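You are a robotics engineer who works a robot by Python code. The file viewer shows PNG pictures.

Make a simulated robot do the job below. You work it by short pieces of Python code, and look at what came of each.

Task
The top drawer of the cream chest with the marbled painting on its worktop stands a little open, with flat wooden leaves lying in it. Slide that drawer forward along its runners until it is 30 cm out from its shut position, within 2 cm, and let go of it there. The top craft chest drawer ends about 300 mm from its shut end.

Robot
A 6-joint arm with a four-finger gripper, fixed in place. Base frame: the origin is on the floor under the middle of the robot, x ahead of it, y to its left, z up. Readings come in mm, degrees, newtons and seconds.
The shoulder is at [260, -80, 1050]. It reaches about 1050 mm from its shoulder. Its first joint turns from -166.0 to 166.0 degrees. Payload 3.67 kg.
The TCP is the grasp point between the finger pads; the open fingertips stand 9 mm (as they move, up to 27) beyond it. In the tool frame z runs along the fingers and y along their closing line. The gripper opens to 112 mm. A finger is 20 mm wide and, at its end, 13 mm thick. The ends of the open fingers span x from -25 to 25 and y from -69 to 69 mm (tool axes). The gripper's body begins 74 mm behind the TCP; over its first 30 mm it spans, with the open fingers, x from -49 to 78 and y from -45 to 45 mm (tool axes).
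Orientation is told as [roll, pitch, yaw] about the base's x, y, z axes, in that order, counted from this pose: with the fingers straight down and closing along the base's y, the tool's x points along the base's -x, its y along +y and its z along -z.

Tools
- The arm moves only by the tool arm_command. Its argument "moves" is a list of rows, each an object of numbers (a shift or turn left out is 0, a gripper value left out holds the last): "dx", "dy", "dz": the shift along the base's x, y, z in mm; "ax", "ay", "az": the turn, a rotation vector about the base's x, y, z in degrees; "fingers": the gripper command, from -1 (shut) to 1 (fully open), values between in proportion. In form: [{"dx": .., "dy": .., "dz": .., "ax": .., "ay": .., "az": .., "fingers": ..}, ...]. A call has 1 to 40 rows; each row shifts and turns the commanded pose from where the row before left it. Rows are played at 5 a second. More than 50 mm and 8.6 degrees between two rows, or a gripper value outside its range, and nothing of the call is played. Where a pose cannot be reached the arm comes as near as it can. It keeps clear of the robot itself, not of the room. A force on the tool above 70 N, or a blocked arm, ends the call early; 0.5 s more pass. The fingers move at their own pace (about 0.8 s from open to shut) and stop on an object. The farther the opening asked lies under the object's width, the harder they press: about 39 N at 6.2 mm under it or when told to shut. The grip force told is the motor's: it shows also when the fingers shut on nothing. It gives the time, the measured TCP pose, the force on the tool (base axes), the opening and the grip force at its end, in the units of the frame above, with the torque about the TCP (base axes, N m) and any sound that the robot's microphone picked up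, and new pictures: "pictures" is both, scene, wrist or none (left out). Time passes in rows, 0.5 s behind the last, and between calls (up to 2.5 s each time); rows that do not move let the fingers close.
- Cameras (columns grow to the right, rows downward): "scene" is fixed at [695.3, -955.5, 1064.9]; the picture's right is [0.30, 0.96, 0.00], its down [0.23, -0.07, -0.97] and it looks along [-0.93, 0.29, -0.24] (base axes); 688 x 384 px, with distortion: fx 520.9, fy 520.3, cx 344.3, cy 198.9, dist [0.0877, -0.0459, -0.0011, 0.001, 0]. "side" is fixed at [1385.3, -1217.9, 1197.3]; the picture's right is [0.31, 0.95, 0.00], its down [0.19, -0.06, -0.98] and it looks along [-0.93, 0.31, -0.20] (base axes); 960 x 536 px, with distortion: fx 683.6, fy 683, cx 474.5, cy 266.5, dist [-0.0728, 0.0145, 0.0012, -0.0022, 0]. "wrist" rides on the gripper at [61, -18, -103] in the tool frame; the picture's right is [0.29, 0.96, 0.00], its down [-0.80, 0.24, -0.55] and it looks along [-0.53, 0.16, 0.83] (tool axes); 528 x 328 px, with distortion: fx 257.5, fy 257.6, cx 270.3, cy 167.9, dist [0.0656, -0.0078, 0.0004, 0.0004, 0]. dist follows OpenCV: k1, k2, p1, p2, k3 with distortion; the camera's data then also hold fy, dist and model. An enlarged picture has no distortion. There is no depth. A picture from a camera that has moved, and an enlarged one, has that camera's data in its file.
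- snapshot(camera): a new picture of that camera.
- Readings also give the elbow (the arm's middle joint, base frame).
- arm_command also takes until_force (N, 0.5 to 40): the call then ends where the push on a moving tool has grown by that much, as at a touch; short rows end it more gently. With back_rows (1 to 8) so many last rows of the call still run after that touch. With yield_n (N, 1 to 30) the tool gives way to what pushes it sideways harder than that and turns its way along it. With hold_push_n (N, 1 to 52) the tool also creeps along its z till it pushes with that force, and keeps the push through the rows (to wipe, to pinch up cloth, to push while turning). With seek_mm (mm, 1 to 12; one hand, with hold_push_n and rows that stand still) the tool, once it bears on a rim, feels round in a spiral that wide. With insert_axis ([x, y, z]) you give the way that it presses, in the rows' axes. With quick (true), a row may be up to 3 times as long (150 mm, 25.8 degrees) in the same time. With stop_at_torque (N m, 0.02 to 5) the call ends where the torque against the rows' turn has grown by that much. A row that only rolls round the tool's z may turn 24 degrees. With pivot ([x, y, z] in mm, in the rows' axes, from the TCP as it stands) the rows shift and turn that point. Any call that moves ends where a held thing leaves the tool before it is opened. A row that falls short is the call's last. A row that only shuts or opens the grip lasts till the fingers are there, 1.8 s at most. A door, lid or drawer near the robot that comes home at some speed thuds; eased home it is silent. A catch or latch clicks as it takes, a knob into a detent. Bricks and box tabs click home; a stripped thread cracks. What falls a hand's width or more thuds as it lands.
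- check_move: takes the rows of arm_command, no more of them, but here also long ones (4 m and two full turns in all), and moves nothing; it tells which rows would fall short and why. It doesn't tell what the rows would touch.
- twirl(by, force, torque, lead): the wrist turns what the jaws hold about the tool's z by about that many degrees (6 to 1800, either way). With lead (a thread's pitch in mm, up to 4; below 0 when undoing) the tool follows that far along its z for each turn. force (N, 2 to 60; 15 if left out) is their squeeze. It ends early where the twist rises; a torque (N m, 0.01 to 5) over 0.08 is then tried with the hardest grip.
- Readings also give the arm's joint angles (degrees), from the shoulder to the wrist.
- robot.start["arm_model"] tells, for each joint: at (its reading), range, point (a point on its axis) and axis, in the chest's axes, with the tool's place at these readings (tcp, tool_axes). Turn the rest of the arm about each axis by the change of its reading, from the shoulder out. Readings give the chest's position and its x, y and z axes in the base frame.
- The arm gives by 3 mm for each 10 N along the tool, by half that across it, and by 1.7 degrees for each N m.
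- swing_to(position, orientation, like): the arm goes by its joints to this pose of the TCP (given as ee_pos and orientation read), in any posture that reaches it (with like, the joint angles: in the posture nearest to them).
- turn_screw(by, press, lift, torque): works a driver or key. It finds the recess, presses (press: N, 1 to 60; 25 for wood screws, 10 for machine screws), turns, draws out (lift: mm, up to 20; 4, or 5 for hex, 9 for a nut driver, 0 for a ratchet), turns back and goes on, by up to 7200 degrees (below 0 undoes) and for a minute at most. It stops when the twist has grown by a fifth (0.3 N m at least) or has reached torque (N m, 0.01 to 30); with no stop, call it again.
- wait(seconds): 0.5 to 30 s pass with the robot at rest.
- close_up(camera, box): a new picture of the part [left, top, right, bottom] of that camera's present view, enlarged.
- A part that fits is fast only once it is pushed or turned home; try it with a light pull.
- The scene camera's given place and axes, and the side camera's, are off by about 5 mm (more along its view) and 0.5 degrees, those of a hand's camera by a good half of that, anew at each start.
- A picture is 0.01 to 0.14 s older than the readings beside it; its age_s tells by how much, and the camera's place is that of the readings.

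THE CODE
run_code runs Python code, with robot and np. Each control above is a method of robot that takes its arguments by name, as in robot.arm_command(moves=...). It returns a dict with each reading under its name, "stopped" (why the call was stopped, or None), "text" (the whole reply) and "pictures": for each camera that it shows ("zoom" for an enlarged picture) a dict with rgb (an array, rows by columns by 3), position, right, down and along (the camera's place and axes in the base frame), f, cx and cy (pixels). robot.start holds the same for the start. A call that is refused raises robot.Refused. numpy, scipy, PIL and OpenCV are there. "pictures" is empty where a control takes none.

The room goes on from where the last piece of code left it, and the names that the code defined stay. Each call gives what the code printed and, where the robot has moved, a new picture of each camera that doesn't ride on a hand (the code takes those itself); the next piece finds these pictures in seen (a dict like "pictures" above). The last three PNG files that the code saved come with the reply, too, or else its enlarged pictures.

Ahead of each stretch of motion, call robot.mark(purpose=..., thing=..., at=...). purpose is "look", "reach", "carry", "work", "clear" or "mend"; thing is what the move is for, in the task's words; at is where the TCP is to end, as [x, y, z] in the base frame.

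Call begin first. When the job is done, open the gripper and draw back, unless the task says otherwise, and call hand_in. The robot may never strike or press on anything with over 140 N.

Request:
begin()

```text
The code runs in /workdir/runs/start0.
clock: 0.0
ee_pos: [-311.1, -397.9, 1034.9]
orientation: [0.0, 0.1, 0.0]
ft_force: [-0.3, 0.7, -0.7]
moment: [0.02, 0.02, 0.01]
gripper_width: 112.1
grip_force: 0.0
joint angles: [145.7, 35.9, 0.0, 75.3, 0.4, 68.6, -145.9]
elbow: [29.8, -234.8, 1369.8]
chest position: [261.1, -9.8, 1051.6]
chest axes: [[1.0, -0.0002, -0.0018], [0.0002, 1.0, 0.0087], [0.0018, -0.0087, 1.0]]
at 0 s; pictures: scene, side
```

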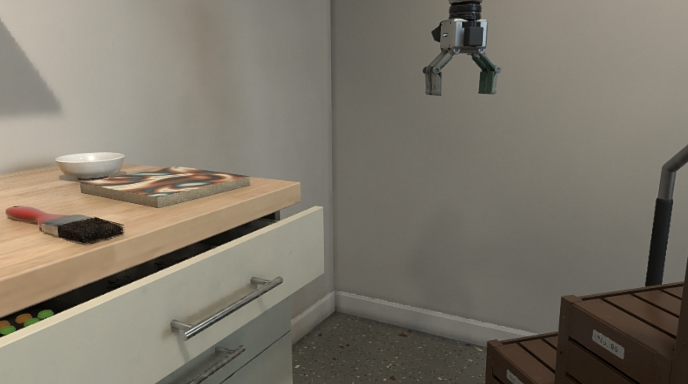

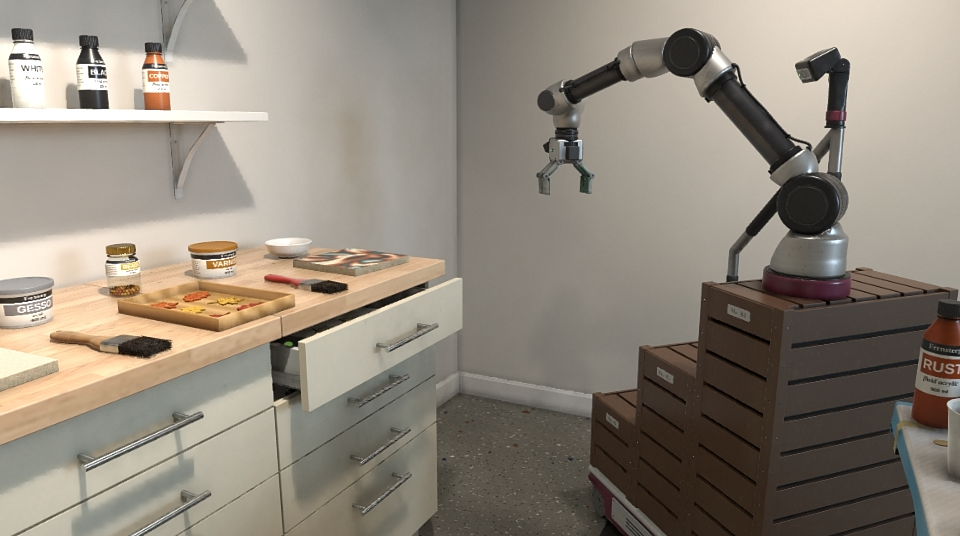

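```python
import numpy as np, cv2
from PIL import Image
s=robot.start
print(s.keys())
print(s['arm_model'])
for k,p in s['pictures'].items():
    print(k,{a:b for a,b in p.items() if a!='rgb'})
z1=robot.close_up(camera='scene',box=[150,250,310,360])
z2=robot.close_up(camera='side',box=[340,290,480,380])
w=robot.snapshot(camera='wrist')
for n,z in (('z1',z1),('z2',z2)):
    p=z['pictures']['zoom']; print({a:b for a,b in p.items() if a!='rgb'},p['rgb'].shape)
    Image.fromarray(p['rgb']).save(n+'.png')
p=w['pictures']['wrist']; print({a:b for a,b in p.items() if a!='rgb'},p['rgb'].shape)
Image.fromarray(p['rgb']).save('w.png')
```

```text
dict_keys(['stopped', 'text', 'clock', 'ee_pos', 'orientation', 'ft_force', 'moment', 'gripper_width', 'grip_force', 'joint angles', 'elbow', 'chest position', 'chest axes', 'pictures', 'arm_model'])
{'at': [145.75, 35.86, 0.0, 75.26, 0.43, 68.59, -145.93], 'range': [[-164.0, 164.0], [-84.0, 118.0], [0.0, 0.0], [2.0, 147.0], [-164.0, 164.0], [-115.0, 115.0], [-172.0, 172.0]], 'point': [[-1.6, -72.2, -150.6], [-1.8, -70.9, -0.6], [-63.6, -111.9, 102.7], [-234.6, -226.2, 320.5], [-339.2, -297.5, 314.9], [-574.9, -375.4, 222.5], [-574.8, -376.6, 152.6]], 'axis': [[0.0018, -0.0087, -1.0], [0.5629, -0.8265, 0.0082], [0.0, 0.0, 0.0], [0.5629, -0.8265, 0.0082], [-0.7703, -0.5282, -0.3572], [0.5606, -0.828, 0.0152], [0.0017, -0.0172, -0.9999]], 'slides': [False, False, False, False, False, False, False], 'tcp': [-574.5, -379.5, -13.9], 'tool_axes': [[-1.0, -0.0005, -0.0017], [-0.0005, 0.9999, -0.0172], [0.0017, -0.0172, -0.9999]]}
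scene {'position': array([ 695.3, -955.5, 1064.9]), 'right': array([0.2954, 0.9554, 0.    ]), 'down': array([ 0.226 , -0.0699, -0.9716]), 'along': array([-0.9283,  0.287 , -0.2365]), 'f': 520.9, 'cx': 344.3, 'cy': 198.9, 'fy': 520.3, 'dist': array([ 0.0877, -0.0459, -0.0011,  0.001 ,  0.    ]), 'model': 'radial', 'age_s': 0.103}
wrist {'position': array([-372.7, -416.5, 1136.4]), 'right': array([-0.288 ,  0.9576,  0.001 ]), 'down': array([0.7971, 0.2392, 0.5545]), 'along': array([ 0.5308,  0.1605, -0.8322]), 'f': 257.5, 'cx': 270.3, 'cy': 167.9, 'fy': 257.6, 'dist': array([ 0.0656, -0.0078,  0.0004,  0.0004,  0.    ]), 'model': 'radial', 'age_s': 0.052}
side {'position': array([ 1385.3, -1217.9,  1197.3]), 'right': array([0.3125, 0.9499, 0.    ]), 'down': array([ 0.1905, -0.0626, -0.9797]), 'along': array([-0.9306,  0.3061, -0.2005]), 'f': 683.6, 'cx': 474.5, 'cy': 266.5, 'fy': 683.0, 'dist': array([-0.0728,  0.0145,  0.0012, -0.0022,  0.    ]), 'model': 'radial', 'age_s': 0.059}
{'position': array([ 695.3, -955.5, 1064.9]), 'right': array([0.2954, 0.9554, 0.    ]), 'down': array([ 0.226 , -0.0699, -0.9716]), 'along': array([-0.9283,  0.287 , -0.2365]), 'f': 1819.4, 'cx': 739.2, 'cy': -177.1, 'age_s': 0.103} (382, 688, 3)
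{'position': array([ 1385.3, -1217.9,  1197.3]), 'right': array([0.3125, 0.9499, 0.    ]), 'down': array([ 0.1905, -0.0626, -0.9797]), 'along': array([-0.9306,  0.3061, -0.2005]), 'f': 4066.9, 'cx': 864.5, 'cy': -140.1, 'age_s': 0.059} (538, 960, 3)
{'position': array([-372.7, -416.5, 1136.4]), 'right': array([-0.288 ,  0.9576,  0.001 ]), 'down': array([0.7971, 0.2392, 0.5545]), 'along': array([ 0.5308,  0.1605, -0.8322]), 'f': 257.5, 'cx': 270.3, 'cy': 167.9, 'fy': 257.6, 'dist': array([ 0.0656, -0.0078,  0.0004,  0.0004,  0.    ]), 'model': 'radial', 'age_s': 0.052} (328, 528, 3)
at 0 s; pictures: z1.png, z2.png, w.png
```

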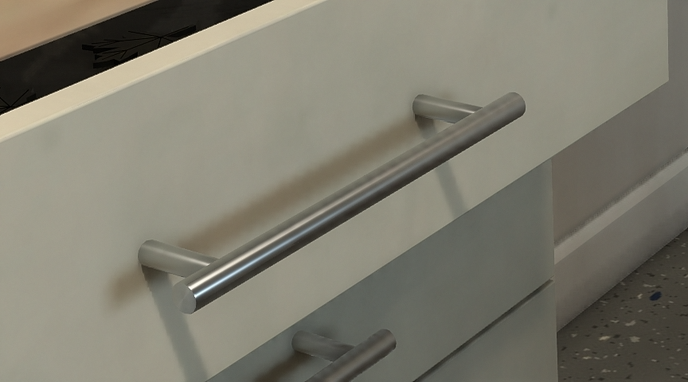

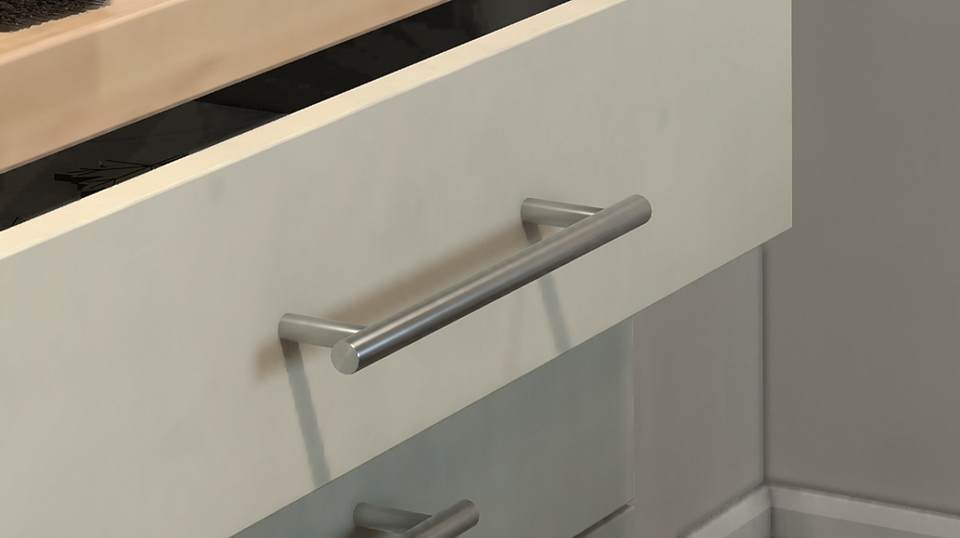

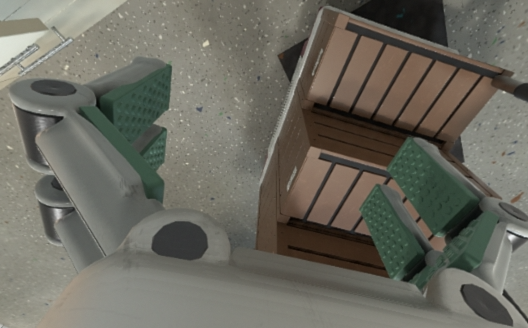

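```python
Z={'z1':z1['pictures']['zoom'],'z2':z2['pictures']['zoom'],'w0':w['pictures']['wrist']}
def zoom(name,cam,box):
    p=robot.close_up(camera=cam,box=box)['pictures']['zoom']
    Z[name]=p
    Image.fromarray(p['rgb']).save(name+'.png')
    print(name,p['f'],p['cx'],p['cy'],p['rgb'].shape)
zoom('z3','side',[250,300,450,412])
zoom('z4','side',[330,240,510,340])
zoom('z5','scene',[210,165,410,295])
```

```text
z3 3243.6 1074.8 -159.1 (538, 960, 3)
z4 3638.0 770.6 143.4 (538, 960, 3)
z5 1532.9 444.1 99.8 (382, 688, 3)
at 0 s; pictures: z3.png, z4.png, z5.png
```

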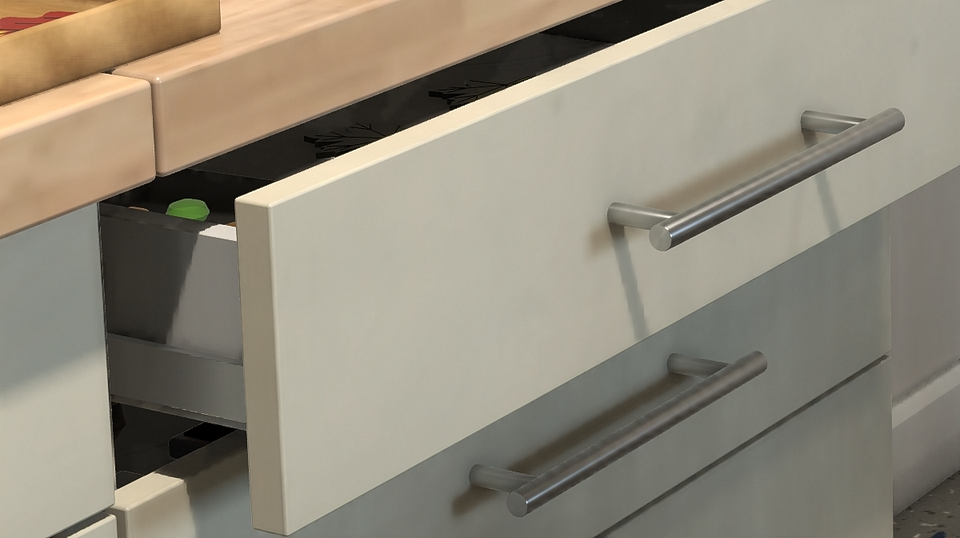

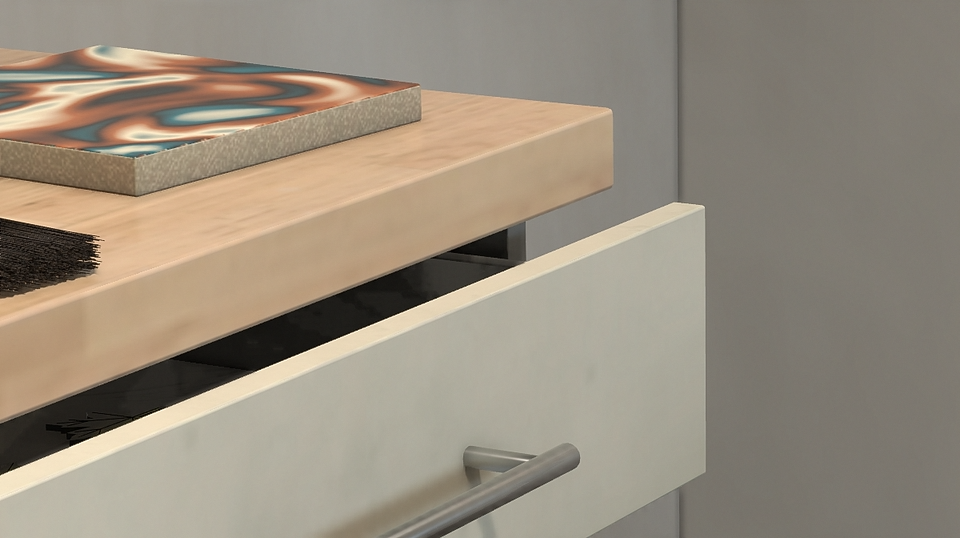

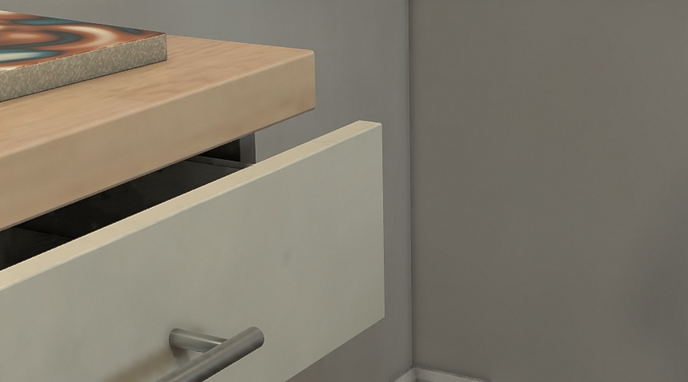

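```python
def ray(p,u,v):
    if 'dist' in p:
        K=np.array([[p['f'],0,p['cx']],[0,p.get('fy',p['f']),p['cy']],[0,0,1]])
        x,y=cv2.undistortPoints(np.array([[[u,v]]],float),K,np.array(p['dist']))[0,0]
    else:
        x=(u-p['cx'])/p['f']; y=(v-p['cy'])/p['f']
    d=p['right']*x+p['down']*y+p['along']
    return np.array(p['position'],float),d/np.linalg.norm(d)
def tri(*obs):
    A=np.zeros((3,3));b=np.zeros(3);R=[]
    for n,u,v in obs:
        o,d=ray(Z[n],u,v);M=np.eye(3)-np.outer(d,d);A+=M;b+=M@o;R.append((o,M))
    X=np.linalg.solve(A,b)
    return X.round(1),[round(np.linalg.norm(M@(X-o)),1) for o,M in R]
def proj(p,X):
    d=np.array(X,float)-p['position']
    x=d@p['right']/(d@p['along']);y=d@p['down']/(d@p['along'])
    if 'dist' in p:
        k1,k2,p1,p2,k3=p['dist'];r2=x*x+y*y;g=1+k1*r2+k2*r2*r2+k3*r2**3
        x,y=x*g+2*p1*x*y+p2*(r2+2*x*x),y*g+p1*(r2+2*y*y)+2*p2*x*y
    return np.array([p['f']*x+p['cx'],p.get('fy',p['f'])*y+p['cy']])
print('bar near',tri(('z1',184,298),('z2',344.5,357.5)))
print('bar far',tri(('z1',514,105),('z2',639,209)))
print('post near',tri(('z1',148,254),('z2',288,327)))
print('post far',tri(('z1',421,105),('z2',529,210)))
print('front top far',tri(('z5',382,124),('z4',705,207)))
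print('front bot far',tri(('z5',384.5,317),('z4',706,470.5)))
print('worktop top',tri(('z5',314,52),('z4',612,110)))
print('worktop bot',tri(('z5',315,107),('z4',613,185)))
print('painting',tri(('z5',166,34),('z4',420,85)))
print('2nd bar far',tri(('z1',385,340),('z2',467,513)))
zoom('z6','side',[500,125,640,205])
zoom('z7','scene',[370,0,550,100])
zoom('z8','side',[230,370,530,536])
```

```text
bar near (array([  79.7, -971.9,  753.1]), [np.float64(3.1), np.float64(3.1)])
bar far (array([ -61. , -829.9,  752.8]), [np.float64(3.7), np.float64(3.7)])
post near (array([  40. , -984.2,  752.7]), [np.float64(3.1), np.float64(3.1)])
post far (array([ -81.6, -868.3,  749.8]), [np.float64(3.7), np.float64(3.7)])
front top far (array([-290.6, -698. ,  803.1]), [np.float64(4.0), np.float64(4.0)])
front bot far (array([-214.2, -719.7,  692.6]), [np.float64(4.8), np.float64(4.8)])
worktop top (array([-364.1, -726.6,  840.3]), [np.float64(2.8), np.float64(2.8)])
worktop bot (array([-331.4, -734.7,  808.2]), [np.float64(3.5), np.float64(3.5)])
painting (array([-320.7, -836.1,  867.8]), [np.float64(2.4), np.float64(2.4)])
2nd bar far (array([-113.1, -887.4,  618.3]), [np.float64(4.0), np.float64(4.0)])
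z6 4513.0 -156.1 944.1 (538, 960, 3)
z7 2007.8 -94.9 757.4 (382, 688, 3)
z8 2153.3 782.4 -326.7 (538, 960, 3)
at 0 s; pictures: z6.png, z7.png, z8.png
```

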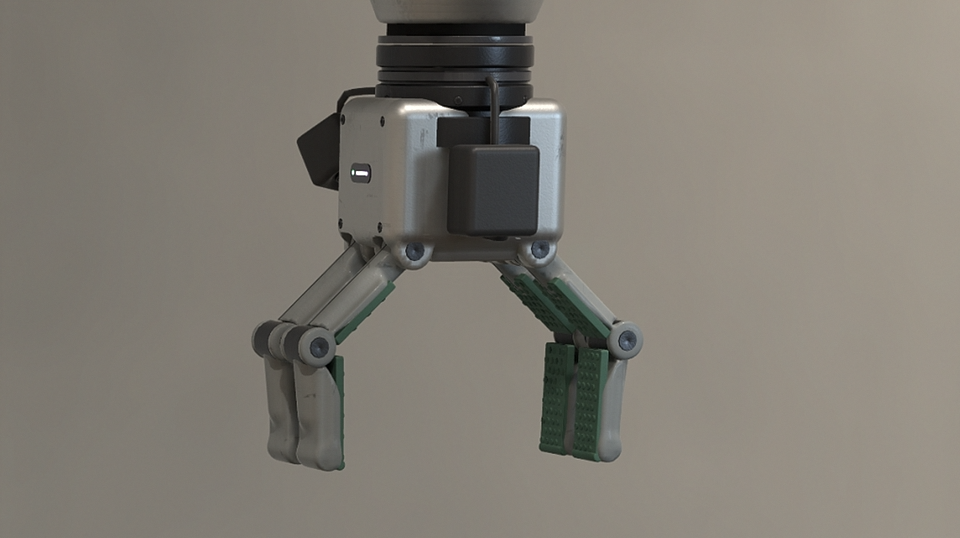

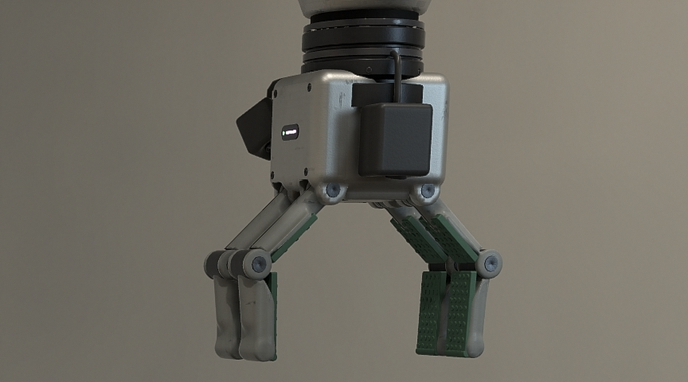

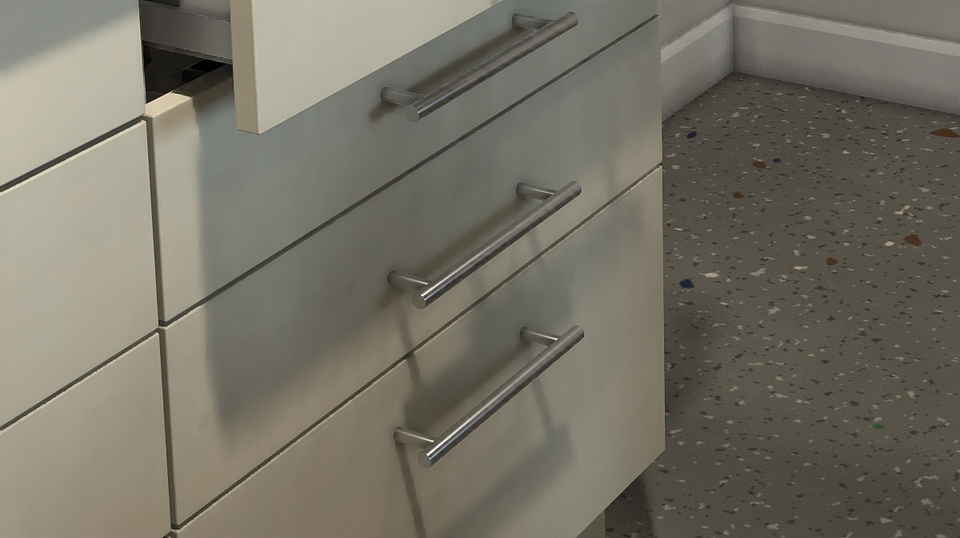

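```python
from scipy.optimize import least_squares
from scipy.spatial.transform import Rotation as Rot
R0=np.diag([-1.,1,-1])
def Rtool(o): return Rot.from_euler('xyz',o,degrees=True).as_matrix()@R0
camof={'z1':'scene','z5':'scene','z7':'scene','z2':'side','z3':'side','z4':'side','z6':'side','z8':'side','w0':'wrist'}
P0=dict(ox=-20,oy=-926,oz=752,yaw=45,W=300,ht=65,hb=65,L=100,P=80,S=35,d=80,z2=-135,z3=-270,z4=-400,g1=-68,g2=-200,g3=-335,g4=-600,
 wu=310,wn=-55,wt=110,wb=70,px=-320,py=-836,pz=868,pb=20,a1=27,b1=60,c1=38,a2=27,b2=24,c2=75,cx=-1200,cy=-500,cz=90)
for c in ('scene','side','wrist'):
    for k in ('tx','ty','tz','rx','ry','rz'): P0[c+k]=0.
def C(q,u,n,z):
    a=np.radians(q['yaw']);N=np.array([np.cos(a),np.sin(a),0]);U=np.array([-np.sin(a),np.cos(a),0])
    return np.array([q['ox'],q['oy'],q['oz']])+u*U+n*N+np.array([0,0,z])
T0=np.array(s['ee_pos']);RT0=Rtool(s['orientation'])
G=lambda x,y,z:T0+RT0@np.array([x,y,z])
def cam(q,n):
    p=dict(Z[n]);c=camof[n]
    A=np.array([p['right'],p['down'],p['along']]).T
    A2=A@Rot.from_rotvec([q[c+'rx'],q[c+'ry'],q[c+'rz']],degrees=True).as_matrix()
    p['position']=p['position']+A@np.array([q[c+'tx'],q[c+'ty'],q[c+'tz']])
    p['right'],p['down'],p['along']=A2.T
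    return p
OBS=[
 (lambda q:C(q,-q['L'],q['S'],0),[('z1',184,298,1),('z2',344.5,357.5,1),('z3',660,238,1)]),
 (lambda q:C(q,q['L'],q['S'],0),[('z1',515,104,1.5),('z2',639,209,1.5),('z3',895,120,1.5)]),
 (lambda q:C(q,-q['P'],0,0),[('z1',149,254,1.5),('z2',290,327,1.5),('z3',617,214,1.5)]),
 (lambda q:C(q,q['P'],0,0),[('z1',422,105,1.5),('z2',531,210,1.5),('z3',809,120.5,1.5)]),
 (lambda q:C(q,q['W'],0,q['ht']),[('z5',382,123.5,1),('z4',705.5,206,1.5)]),
 (lambda q:C(q,q['W'],0,-q['hb']),[('z5',384.5,317,1),('z4',706.5,471,1.5)]),
 (lambda q:C(q,-q['W'],0,q['ht']),[('z3',270,205,1.5)]),
 (lambda q:C(q,-q['W'],0,-q['hb']),[('z3',286,536,1.5),('z8',259,134,1.5)]),
 (lambda q:C(q,q['wu'],q['wn'],q['wt']),[('z5',314,51,1),('z4',612,109,2)]),
 (lambda q:C(q,q['wu'],q['wn'],q['wb']),[('z5',315.5,107,1),('z4',613,186,2)]),
 (lambda q:np.array([q['px'],q['py'],q['pz']]),[('z5',166,34,1),('z4',420,85,1.5)]),
 (lambda q:np.array([q['px'],q['py'],q['oz']+q['wt']]),[('z5',167,60,1),('z4',421,120,1.5)]),
 (lambda q:C(q,-q['L'],q['S']-q['d'],q['z2']),[('z3',517,504,1),('z8',412.5,114,1)]),
 (lambda q:C(q,q['L'],q['S']-q['d'],q['z2']),[('z3',757,362,1.5),('z8',571,19.5,1.5),('z1',386,340,1.5)]),
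 (lambda q:C(q,-q['P'],-q['d'],q['z2']),[('z3',479,475,1.5),('z8',387,94.5,1.5)]),
 (lambda q:C(q,q['P'],-q['d'],q['z2']),[('z3',676,363,1.5),('z8',518,20,1.5),('z1',302,342,1.5)]),
 (lambda q:C(q,-q['L'],q['S']-q['d'],q['z3']),[('z8',419,301,1)]),
 (lambda q:C(q,q['L'],q['S']-q['d'],q['z3']),[('z8',575,188,1.5)]),
 (lambda q:C(q,-q['L'],q['S']-q['d'],q['z4']),[('z8',425,460.5,1)]),
 (lambda q:C(q,q['L'],q['S']-q['d'],q['z4']),[('z8',577.5,333,1.5)]),
 (lambda q:C(q,-q['W'],-q['d'],-q['hb']-3.5),[('z3',126,510,2),('z8',152,117,2)]),
 (lambda q:C(q,-q['W'],-q['d'],q['g2']),[('z8',165,324,1.5)]),
 (lambda q:C(q,q['W'],-q['d'],q['g2']),[('z8',659,15,1.5),('z3',889,355,1.5)]),
 (lambda q:C(q,-q['W'],-q['d'],q['g3']),[('z8',177,529,1.5)]),
 (lambda q:C(q,q['W'],-q['d'],q['g3']),[('z8',661.5,165,1.5)]),
 (lambda q:C(q,q['W'],-q['d'],q['g4']),[('z8',665,449,1.5)]),
 (lambda q:G(-q['a1'],-q['b1'],-q['c1']),[('z6',319,347.5,1),('z7',259,264.5,1)]),
 (lambda q:G(-q['a1'],q['b1'],-q['c1']),[('z6',627.5,340.5,1),('z7',492,263.5,1)]),
 (lambda q:G(-q['a2'],-q['b2'],-q['c2']),[('z6',415,251.5,1),('z7',334,190,1)]),
 (lambda q:G(-q['a2'],q['b2'],-q['c2']),[('z6',540.5,249.5,1),('z7',429,191,1)]),
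 (lambda q:G(-24,56,9),[('z6',596,461,4),('z7',464,357,3)]),
 (lambda q:G(24,56,9),[('z6',540,450,4),('z7',416,353,3)]),
 (lambda q:G(-24,-56,9),[('z6',344,470,4),('z7',276,360,3)]),
]
PRI=[('a1',26,3),('a2',27,5)]
EXTRA=[]
def fit(P0,verbose=True):
    keys=list(P0)
    def res(x):
        q=dict(zip(keys,x));r=[];cs={n:cam(q,n) for n in camof}
        for f,ob in OBS:
            X=f(q)
            for n,u,v,sg in ob: r+=list((proj(cs[n],X)-[u,v])/sg)
        for c,k in (('scene',1),('side',1),('wrist',.6)):
            r+=[q[c+'tx']/4/k,q[c+'ty']/4/k,q[c+'tz']/8/k,q[c+'rx']/.4/k,q[c+'ry']/.4/k,q[c+'rz']/.4/k]
        for k,m,sg in PRI: r.append((q[k]-m)/sg)
        for e in EXTRA: r+=list(e(q,cs))
        r+=[(q[k]-P0[k])/2000 for k in keys]
        return np.array(r)
    o=least_squares(res,[P0[k] for k in keys],x_scale='jac')
    sd=np.sqrt(np.diag(np.linalg.pinv(o.jac.T@o.jac)))
    if verbose:
        print('cost',2*o.cost,len(o.fun)-len(keys),'max',np.abs(o.fun).max())
        print(', '.join(f'{k}={x:.2f}±{e:.2f}' for k,x,e in zip(keys,o.x,sd)))
    return dict(zip(keys,o.x))
q=fit(P0)
print('bar centre',C(q,0,q['S'],0))
```

```text
cost 79.69611053624325 146 max 2.8288482953681373
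ox=-21.28±6.48, oy=-927.40±2.17, oz=757.46±2.53, yaw=45.38±0.15, W=301.76±2.06, ht=66.85±0.64, hb=64.82±0.56, L=100.74±0.74, P=81.15±0.64, S=36.83±0.36, d=79.45±0.67, z2=-135.82±0.97, z3=-271.38±1.90, z4=-391.16±2.66, g1=-68.00±2000.00, g2=-203.36±1.51, g3=-338.68±2.43, g4=-608.81±4.29, wu=296.78±6.70, wn=-48.26±3.75, wt=111.08±1.44, wb=73.60±1.72, px=-265.79±10.91, py=-847.54±2.60, pz=885.30±2.31, pb=20.00±2000.00, a1=25.56±1.28, b1=69.09±0.35, c1=40.12±0.71, a2=25.87±1.32, b2=27.98±0.27, c2=77.63±0.76, cx=-1200.00±2000.00, cy=-500.00±2000.00, cz=90.00±2000.00, scenetx=-0.51±2.37, scenety=-1.03±2.18, scenetz=6.42±4.42, scenerx=0.46±0.12, scenery=-0.36±0.13, scenerz=0.05±0.10, sidetx=-0.51±3.33, sidety=4.48±2.59, sidetz=-0.12±6.66, siderx=0.32±0.08, sidery=0.05±0.10, siderz=-0.11±0.08, wristtx=0.00±2.40, wristty=0.00±2.40, wristtz=0.00±4.80, wristrx=0.00±0.24, wristry=0.00±0.24, wristrz=0.00±0.24
bar centre [   4.59587292 -901.17814179  757.46433626]
at 0 s; pictures: none, as the robot has not moved
```

```python
am=s['arm_model'];CA=np.array(s['chest axes']).T;CP=np.array(s['chest position'])
def fk(j):
    R=np.eye(3);t=np.zeros(3);pts=[]
    for i in range(7):
        a=np.array(am['axis'][i]);p=np.array(am['point'][i]);pts.append(CP+CA@(R@p+t))
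        if np.linalg.norm(a)<.5: continue
        Ri=Rot.from_rotvec(a/np.linalg.norm(a)*np.radians(j[i]-am['at'][i])).as_matrix()
        t=R@(p-Ri@p)+t;R=R@Ri
    return CP+CA@(R@np.array(am['tcp'])+t),CA@R@np.array(am['tool_axes']).T,pts
def ik(p,Rm,j0):
    idx=[0,1,3,4,5,6]
    def r(x):
        j=np.zeros(7);j[idx]=x;P,R,_=fk(j)
        return np.r_[P-p,300*Rot.from_matrix(R@Rm.T).as_rotvec()]
    o=least_squares(r,np.array(j0)[idx]);j=np.zeros(7);j[idx]=o.x
    return j,np.abs(o.fun).max()
def frame(q,pitch,sg=1):
    a=np.radians(q['yaw']);N=np.array([np.cos(a),np.sin(a),0]);U=np.array([-np.sin(a),np.cos(a),0])
    z=-N*np.cos(np.radians(pitch))+np.array([0,0,-np.sin(np.radians(pitch))]);x=sg*U
    return np.array([x,np.cross(z,x),z]).T,N,U
np.set_printoptions(suppress=True,precision=1,linewidth=160)
B=C(q,0,q['S'],0)
for sg in (1,-1):
  for pitch in (0,15):
    Rg,N,U=frame(q,pitch,sg);pre=B-Rg[:,2]*90
    rv=Rot.from_matrix(Rg@RT0.T).as_rotvec()
    print('sg',sg,'pitch',pitch,'turn',np.degrees(np.linalg.norm(rv)))
    j=np.array(s['joint angles'])
    for k,t in enumerate(np.linspace(0,1,21)):
        j,e=ik(T0+(pre-T0)*t,Rot.from_rotvec(rv*t).as_matrix()@RT0,j)
        if k%4==0: print('  ',round(t,2),j,round(e,2))
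    for dd in (0,110,220,300):
        j,e=ik(B-Rg[:,2]*8+N*dd,Rg,j);print('  pull',dd,j,round(e,2),fk(j)[2][5],fk(j)[2][3])
Z['side0']=s['pictures']['side'];Z['scene0']=s['pictures']['scene']
for uv in ((786,311),(703,283),(957,291)):
    o,d=ray(Z['side0'],*uv);print([ (o+d*(z-o[2])/d[2]) for z in (870,890)])
print(tri(('side0',640,347),('scene0',561,297)))
```

```text
sg 1 pitch 0 turn 98.25072811942951
   0.0 [ 144.8   36.3    0.    74.7   -0.1   68.9 -144.8] 0.0
   0.2 [ 137.    29.8    0.    95.5   10.6   37.9 -137.3] 0.0
   0.4 [ 127.1   31.2    0.   106.5   37.2    7.4 -148.1] 0.0
   0.6 [ 127.5   41.2    0.   117.5  174.4   33.6 -278.5] 0.0
   0.8 [ 111.9   57.6    0.   112.6  197.8   63.3 -279.3] 0.0
   1.0 [  97.8   77.1    0.    90.   217.5   79.7 -277.8] 0.0
  pull 0 [ 102.3   82.     0.    74.3  214.6   70.1 -283.2] 0.0 [ 176.3 -727.2  757.4] [ 168.5 -496.4 1069.7]
  pull 110 [  96.    76.     0.    94.5  219.    82.6 -276. ] 0.0 [ 253.5 -648.9  757.4] [ 215.3 -499.4 1114.4]
  pull 220 [  87.1   72.9    0.   109.4  227.6   91.5 -268.3] 0.0 [ 330.8 -570.6  757.4] [ 280.4 -497.2 1136.7]
  pull 300 [  78.4   71.8    0.   117.6  236.6   95.2 -262.1] 0.0 [ 387.  -513.6  757.4] [ 342.8 -487.6 1144.4]
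sg 1 pitch 15 turn 85.5268233195316
   0.0 [ 144.8   36.3    0.    74.7   -0.1   68.9 -144.8] 0.0
   0.2 [ 136.5   30.5    0.    93.3    7.8   42.  -134. ] 0.0
   0.4 [ 125.3   30.7    0.   106.4   12.    12.7 -120.8] 0.0
   0.6 [ 113.1   38.2    0.   107.5   37.   -13.5 -128.7] 0.0
   0.8 [  99.9   51.5    0.   100.4   44.2  -37.7 -117.7] 0.0
   1.0 [  89.6   68.5    0.    79.    57.4  -54.2 -117.9] 0.0
  pull 0 [  94.6   76.     0.    62.2   58.6  -46.7 -126. ] 0.0 [ 170.4 -733.1  820.7] [ 225.3 -500.5 1113.7]
  pull 110 [  87.4   69.6    0.    82.2   57.2  -57.5 -114.3] 0.0 [ 247.7 -654.8  820.7] [ 277.8 -491.7 1160.6]
  pull 220 [  78.7   66.2    0.    96.1   61.4  -65.7 -106.1] 0.0 [ 325.  -576.5  820.7] [ 338.7 -476.9 1185. ]
  pull 300 [  71.1   65.     0.   103.3   66.9  -70.1 -101.2] 0.0 [ 381.2 -519.6  820.7] [ 389.4 -460.1 1193.6]
sg -1 pitch 0 turn 148.78944903911355
   0.0 [ 144.8   36.3    0.    74.7   -0.1   68.9 -144.8] 0.0
   0.2 [ 128.1   31.3    0.   100.1  -29.6   42.5 -127.6] 0.0
   0.4 [116.3  35.7   0.  114.8 -79.9  38.6 -89. ] 0.0
   0.6 [ 106.6   47.9    0.   114.5 -108.2   55.1  -75.2] 0.0
   0.8 [ 100.    62.8    0.   105.6 -124.3   71.8  -81.2] 0.0
   1.0 [  97.8   77.1    0.    90.  -142.5   79.7  -97.8] 0.0
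  pull 0 [ 102.3   82.     0.    74.3 -145.4   70.1 -103.2] 0.0 [ 176.3 -727.2  757.5] [ 168.5 -496.4 1069.8]
  pull 110 [  96.    75.9    0.    94.5 -141.    82.6  -96. ] 0.0 [ 253.6 -648.9  757.5] [ 215.3 -499.4 1114.4]
  pull 220 [  87.1   72.9    0.   109.4 -132.4   91.5  -88.3] 0.0 [ 330.8 -570.6  757.5] [ 280.4 -497.2 1136.8]
  pull 300 [  78.4   71.8    0.   117.6 -123.4   95.2  -82.1] 0.0 [ 387.  -513.7  757.5] [ 342.8 -487.6 1144.4]
sg -1 pitch 15 turn 144.88404319684417
   0.0 [ 144.8   36.3    0.    74.7   -0.1   68.9 -144.8] 0.0
   0.2 [ 129.    31.5    0.    97.2  -23.4   44.8 -135.7] 0.0
   0.4 [ 117.    34.     0.   112.2  -67.1   34.5 -105.6] 0.0
   0.6 [ 108.5   42.9    0.   114.5 -103.    43.2  -86.7] 0.0
   0.8 [ 101.8   54.9    0.   108.4 -122.8   55.6  -88.6] 0.0
   1.0 [  98.2   67.1    0.    96.3 -139.5   62.  -101. ] 0.0
  pull 0 [ 102.4   74.6    0.    80.  -140.6   54.3 -106.4] 0.0 [ 170.4 -733.1  820.8] [ 169.2 -490.3 1124.5]
  pull 110 [  96.3   68.3    0.    99.5 -138.9   65.6  -98.3] 0.0 [ 247.7 -654.8  820.8] [ 214.  -486.9 1170.1]
  pull 220 [  87.8   64.7    0.   114.2 -133.    74.3  -90.8] 0.0 [ 325.  -576.5  820.8] [ 274.2 -481.  1195. ]
  pull 300 [  79.6   63.4    0.   122.5 -126.1   78.4  -85.1] 0.0 [ 381.2 -519.6  820.8] [ 330.9 -471.2 1204.6]
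[array([ 431.3, -301. ,  870. ]), array([ 489.6, -357.1,  890. ])]
[array([ 187.9, -305.1,  870. ]), array([ 261.1, -360.9,  890. ])]
[array([424.5, 169.7, 870. ]), array([483.3,  84.9, 890. ])]
(array([ -81. , -282.2,  640.6]), [np.float64(1.7), np.float64(1.7)])
at 0 s; pictures: none, as the robot has not moved
```

```python
def prof(n,ramp):
    v=np.minimum(1,np.minimum((np.arange(n)+.5)/ramp,(n-np.arange(n)-.5)/ramp));return v/v.sum()
def rows(dp,rv,n,ramp,f0=None,f1=None):
    w_=prof(n,ramp);c=np.cumsum(w_);out=[]
    for a,t in zip(w_,c):
        r=dict(zip(('dx','dy','dz','ax','ay','az'),map(float,np.r_[dp*a,rv*a])))
        if f1 is not None: r['fingers']=float(np.clip(f0+(f1-f0)*t,-1,1))
        out.append(r)
    return out
PITCH=10
Rg,N,U=frame(q,PITCH,-1);pre=B-Rg[:,2]*85
rv=Rot.from_matrix(Rg@RT0.T).as_rotvec(degrees=True)
mv=rows(pre-T0,rv,23,4,1,0)
print(pre,rv,max(np.linalg.norm([m['ax'],m['ay'],m['az']]) for m in mv))
print(robot.check_move(moves=mv)['text'])
hand=np.array([[x,y,z] for x in(-25,25) for y in(-80,80) for z in (27,-40)]+[[x,y,z] for x in(-80,90) for y in(-50,50) for z in (-74,-160)]+[[x,y,-280] for x in(-60,60) for y in(-60,60)])
O=C(q,0,0,0)
for t in np.linspace(0,1,11):
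    Rm=Rot.from_rotvec(rv*t,degrees=True).as_matrix()@RT0;P=T0+(pre-T0)*t+hand@Rm.T
    print(round(t,1),'min out from front',((P-O)@N).min().round(),'min z',P[:,2].min().round())
```

```text
[  63.4 -841.6  772.2] [ 37.4  90.8 108.2] 7.690773047437344
every row is in reach
0.0 min out from front 75.0 min z 1008.0
0.1 min out from front 72.0 min z 972.0
0.2 min out from front 75.0 min z 935.0
0.3 min out from front 85.0 min z 899.0
0.4 min out from front 99.0 min z 863.0
0.5 min out from front 110.0 min z 828.0
0.6 min out from front 96.0 min z 795.0
0.7 min out from front 85.0 min z 765.0
0.8 min out from front 79.0 min z 737.0
0.9 min out from front 78.0 min z 711.0
1.0 min out from front 80.0 min z 689.0
at 0 s; pictures: scene, side
```

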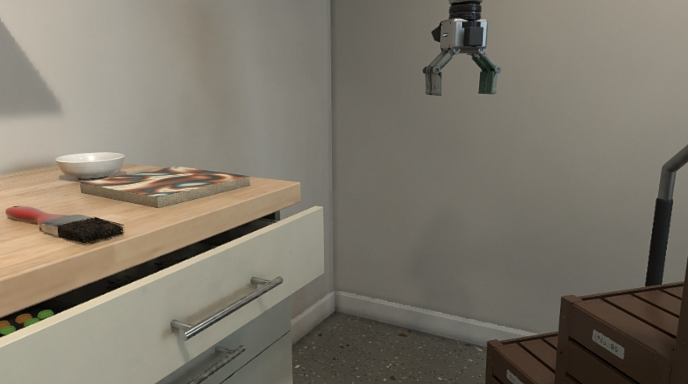

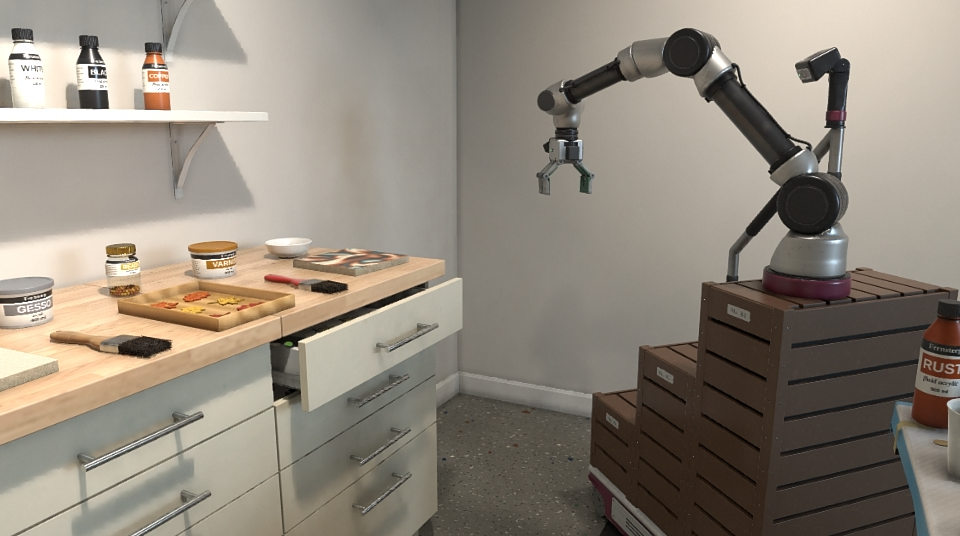

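```python
robot.mark(purpose='reach',thing='handle of the top drawer',at=[float(x) for x in pre])
r1=robot.arm_command(moves=mv,pictures='wrist')
print(r1['text'])
Z['w1']=r1['pictures']['wrist']
Image.fromarray(Z['w1']['rgb']).resize((1056,656),Image.LANCZOS).save('w1.png')
zoom('z9','scene',[160,220,440,375])
zoom('z10','side',[360,280,560,392])
```

```text
clock: 5.7
ee_pos: [63.4, -839.5, 771.3]
orientation: [79.5, 0.0, 135.3]
ft_force: [0.7, -0.3, -0.2]
moment: [0.02, 0.0, 0.0]
gripper_width: 56.1
grip_force: 0.1
joint angles: [98.7, 69.4, 0.0, 96.0, -141.6, 68.3, -98.7]
elbow: [198.4, -484.4, 1161.7]
joints allow a turn about the tool's z of: [270.0, -70.0]
chest position: [263.2, -10.2, 1051.1]
chest axes: [[1.0, 0.0, -0.0023], [0.0, 1.0, 0.0097], [0.0023, -0.0097, 1.0]]
z9 1289.0 451.9 -51.3 (382, 688, 3)
z10 3265.9 548.9 -64.5 (538, 960, 3)
at 6 s; pictures: scene, side, w1.png, z9.png, z10.png
```

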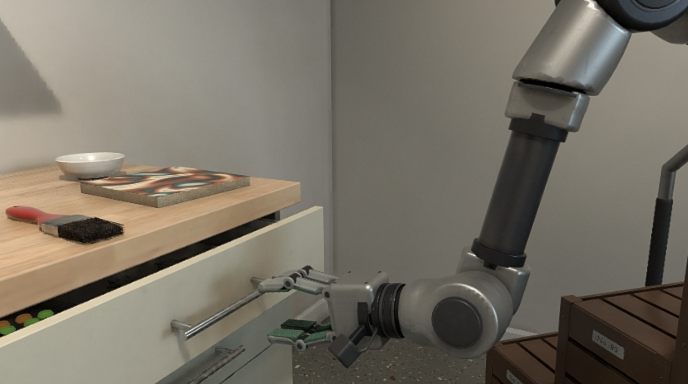

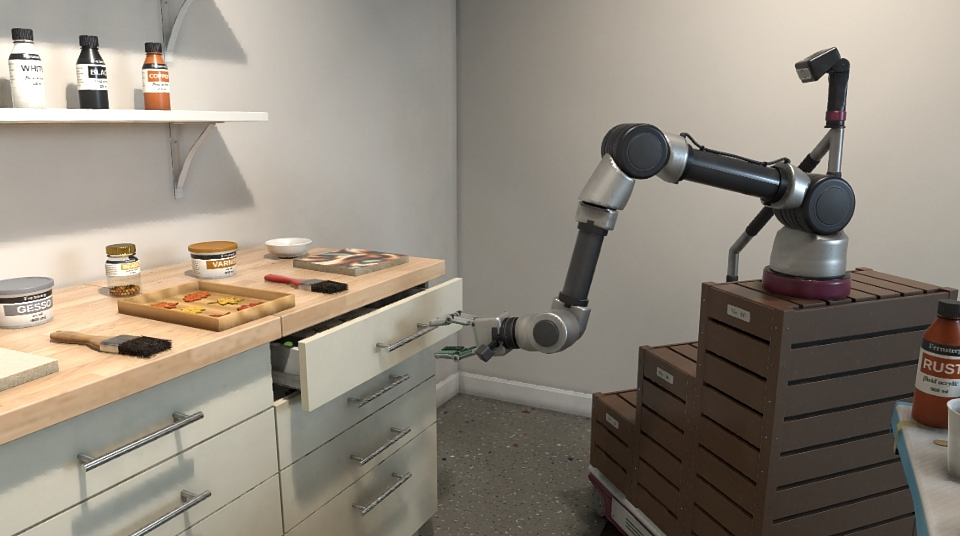

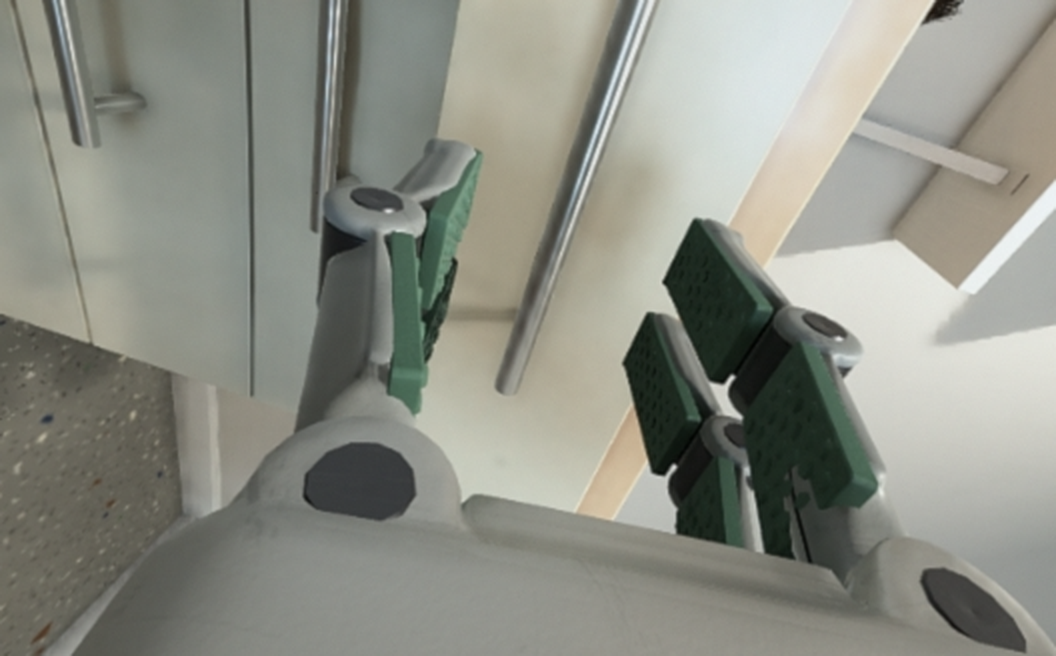

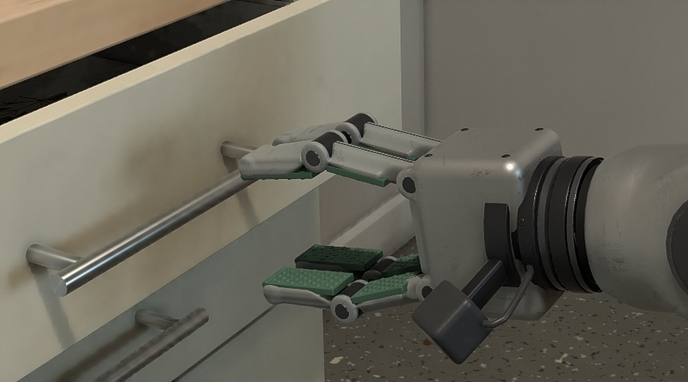

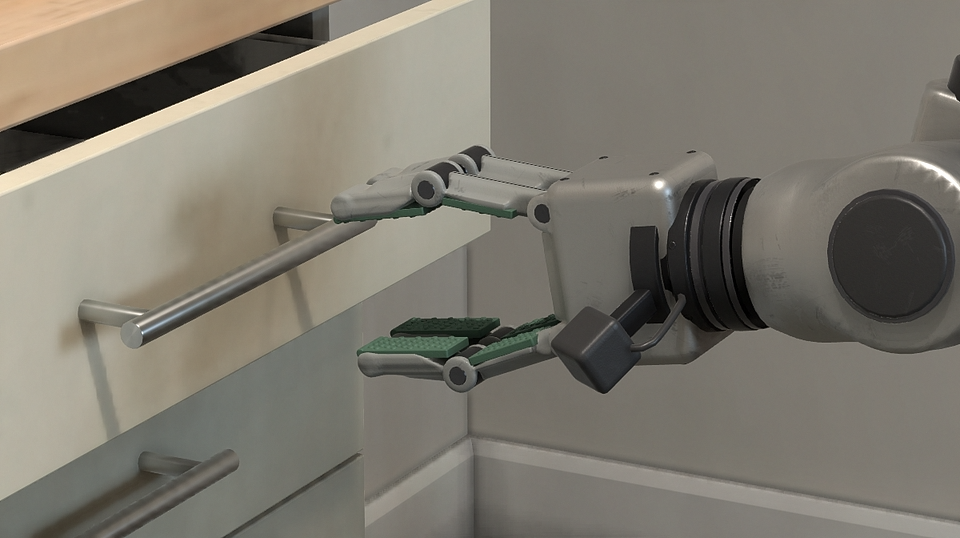

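```python
camof.update({'w1':'wrist','z9':'scene','z10':'side'})
sn=robot.snapshot(camera='wrist');print(sn['text'])
print(sn['pictures']['wrist']['position'],Z['w1']['position'])
T1=np.array(r1['ee_pos']);RT1=Rtool(r1['orientation'])
G1=lambda x,y,z:T1+RT1@np.array([x,y,z])
h=lambda u,v,sg=1:('w1',u/2-.25,v/2-.25,sg)
def knuck(q,sgn):
    Lk=np.hypot(q['b1']-q['b2'],q['c1']-q['c2']);b=q['b1']-28
    return G1(q['a1'],sgn*b,-q['c2']+np.sqrt(Lk**2-(b-q['b2'])**2))
OBS+=[
 (lambda q:C(q,q['L'],q['S'],0),[h(507,387)]),
 (lambda q:C(q,q['L'],q['S']-q['d'],q['z3']),[h(88,144)]),
 (lambda q:C(q,q['P'],-q['d'],q['z3']),[h(137,101,1.5)]),
 (lambda q:C(q,q['W'],-q['d'],q['g2']),[h(251,396)]),
 (lambda q:C(q,q['W'],-q['d'],q['g3']),[h(91,344)]),
 (lambda q:G1(q['a2'],q['b2'],-q['c2']),[('z9',409,185,1.5),('z10',542,213.5,2)]),
 (lambda q:knuck(q,1),[('z9',312.5,158,1.5),('z10',426,190,2)]),
 (lambda q:knuck(q,-1),[('z9',341,311.5,1.5),('z10',457,376,2)]),
]
def linef(n,fa,fb,pts,sg=1):
    def e(q,cs):
        p=cs[n];a,b=fa(q)-p['position'],fb(q)-p['position'];m=np.cross(a,b);m/=np.linalg.norm(m)
        return [ray(p,u,v)[1]@m*p['f']/sg for _,u,v,_ in pts]
    return e
EXTRA[:]=[
 linef('w1',lambda q:C(q,-100,q['S'],0),lambda q:C(q,100,q['S'],0),[h(641,0),h(572,200)]),
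 linef('w1',lambda q:C(q,-100,0,-q['hb']),lambda q:C(q,100,0,-q['hb']),[h(459,0),h(439,130)]),
 linef('w1',lambda q:C(q,-100,0,q['ht']),lambda q:C(q,100,0,q['ht']),[h(853,0),h(730,220),h(576,510)]),
 linef('w1',lambda q:C(q,-100,-q['d'],q['g2']),lambda q:C(q,100,-q['d'],q['g2']),[h(246,0),h(249,200)]),
 linef('w1',lambda q:C(q,-100,q['S']-q['d'],q['z2']),lambda q:C(q,100,q['S']-q['d'],q['z2']),[h(335,0),h(324,160)]),
]
q=fit(q)
B=C(q,0,q['S'],0);print('bar',B,'in tool',RT1.T@(B-T1))
```

```text
taken
[ 178.6 -810.1  770.9] [ 178.6 -810.1  770.9]
cost 101.82525595685952 179 max 2.5727608674277085
ox=-11.38±2.70, oy=-928.67±0.80, oz=761.74±1.06, yaw=45.30±0.12, W=298.26±1.01, ht=65.93±0.45, hb=64.44±0.43, L=99.58±0.40, P=80.19±0.40, S=36.69±0.30, d=79.02±0.51, z2=-134.78±0.62, z3=-269.28±1.24, z4=-388.00±1.68, g1=-68.00±2000.00, g2=-201.95±1.02, g3=-336.24±1.59, g4=-603.56±2.79, wu=290.98±5.77, wn=-46.43±3.50, wt=110.20±1.29, wb=73.21±1.64, px=-251.14±7.02, py=-849.92±1.30, pz=888.48±1.51, pb=20.00±2000.00, a1=26.09±1.05, b1=69.02±0.23, c1=40.13±0.59, a2=26.39±1.09, b2=27.92±0.23, c2=77.63±0.62, cx=-1200.00±2000.00, cy=-500.00±2000.00, cz=90.00±2000.00, scenetx=0.92±1.74, scenety=-2.37±1.66, scenetz=3.69±2.31, scenerx=0.38±0.11, scenery=-0.46±0.11, scenerz=0.10±0.09, sidetx=0.31±2.59, sidety=2.55±2.17, sidetz=2.91±3.57, siderx=0.27±0.08, sidery=0.04±0.09, siderz=-0.09±0.07, wristtx=-4.86±1.43, wristty=2.01±1.33, wristtz=-5.92±2.34, wristrx=-0.33±0.19, wristry=-0.03±0.15, wristrz=-0.34±0.15
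bar [  14.4 -902.6  761.7] in tool [ 9.6  5.1 79.7]
at 6 s; pictures: none, as the robot has not moved
```

```python
Rg,N,U=frame(q,PITCH,-1)
grasp=B-Rg[:,2]*3
robot.mark(purpose='reach',thing='handle of the top drawer',at=[float(x) for x in grasp])
r2=robot.arm_command(moves=rows(grasp-T1,np.zeros(3),7,2.5))
print(r2['text'])
if r2['stopped'] is None and np.linalg.norm(r2['ft_force'])<5:
    r3=robot.arm_command(moves=[{'fingers':-1}],pictures='wrist')
    print(r3['text'])
    Z['w2']=r3['pictures']['wrist']
    Image.fromarray(Z['w2']['rgb']).resize((1056,656),Image.LANCZOS).save('w2.png')
zoom('z11','scene',[150,250,310,360])
zoom('z12','side',[250,300,450,412])
```

```text
clock: 7.6
ee_pos: [16.0, -902.2, 760.7]
orientation: [79.6, -0.2, 135.2]
ft_force: [-0.8, -0.8, -0.5]
moment: [-0.02, 0.02, 0.0]
gripper_width: 56.1
grip_force: 0.1
joint angles: [102.0, 75.6, 0.0, 79.8, -142.0, 59.7, -104.7]
elbow: [172.1, -493.1, 1117.3]
joints allow a turn about the tool's z of: [270.0, -60.0]
chest position: [263.2, -10.4, 1051.1]
chest axes: [[1.0, 0.0, -0.0022], [0.0, 1.0, 0.0098], [0.0022, -0.0098, 0.9999]]
clock: 8.7
ee_pos: [16.3, -902.4, 760.9]
orientation: [80.0, -0.1, 135.2]
ft_force: [0.2, -0.1, -0.2]
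mean force: [-0.12, -0.15, 0.35]
moment: [-0.04, -0.04, -0.03]
gripper_width: 11.2
grip_force: 38.3
joint angles: [102.0, 75.7, 0.0, 79.7, -142.1, 60.1, -104.6]
elbow: [174.4, -492.9, 1116.6]
joints allow a turn about the tool's z of: [270.0, -60.0]
chest position: [263.2, -10.4, 1051.1]
chest axes: [[1.0, 0.0, -0.0022], [0.0, 1.0, 0.0098], [0.0022, -0.0098, 0.9999]]
z11 1819.4 739.2 -177.1 (382, 688, 3)
z12 3243.6 1074.8 -159.1 (538, 960, 3)
at 9 s; pictures: scene, side, w2.png, z11.png, z12.png
```

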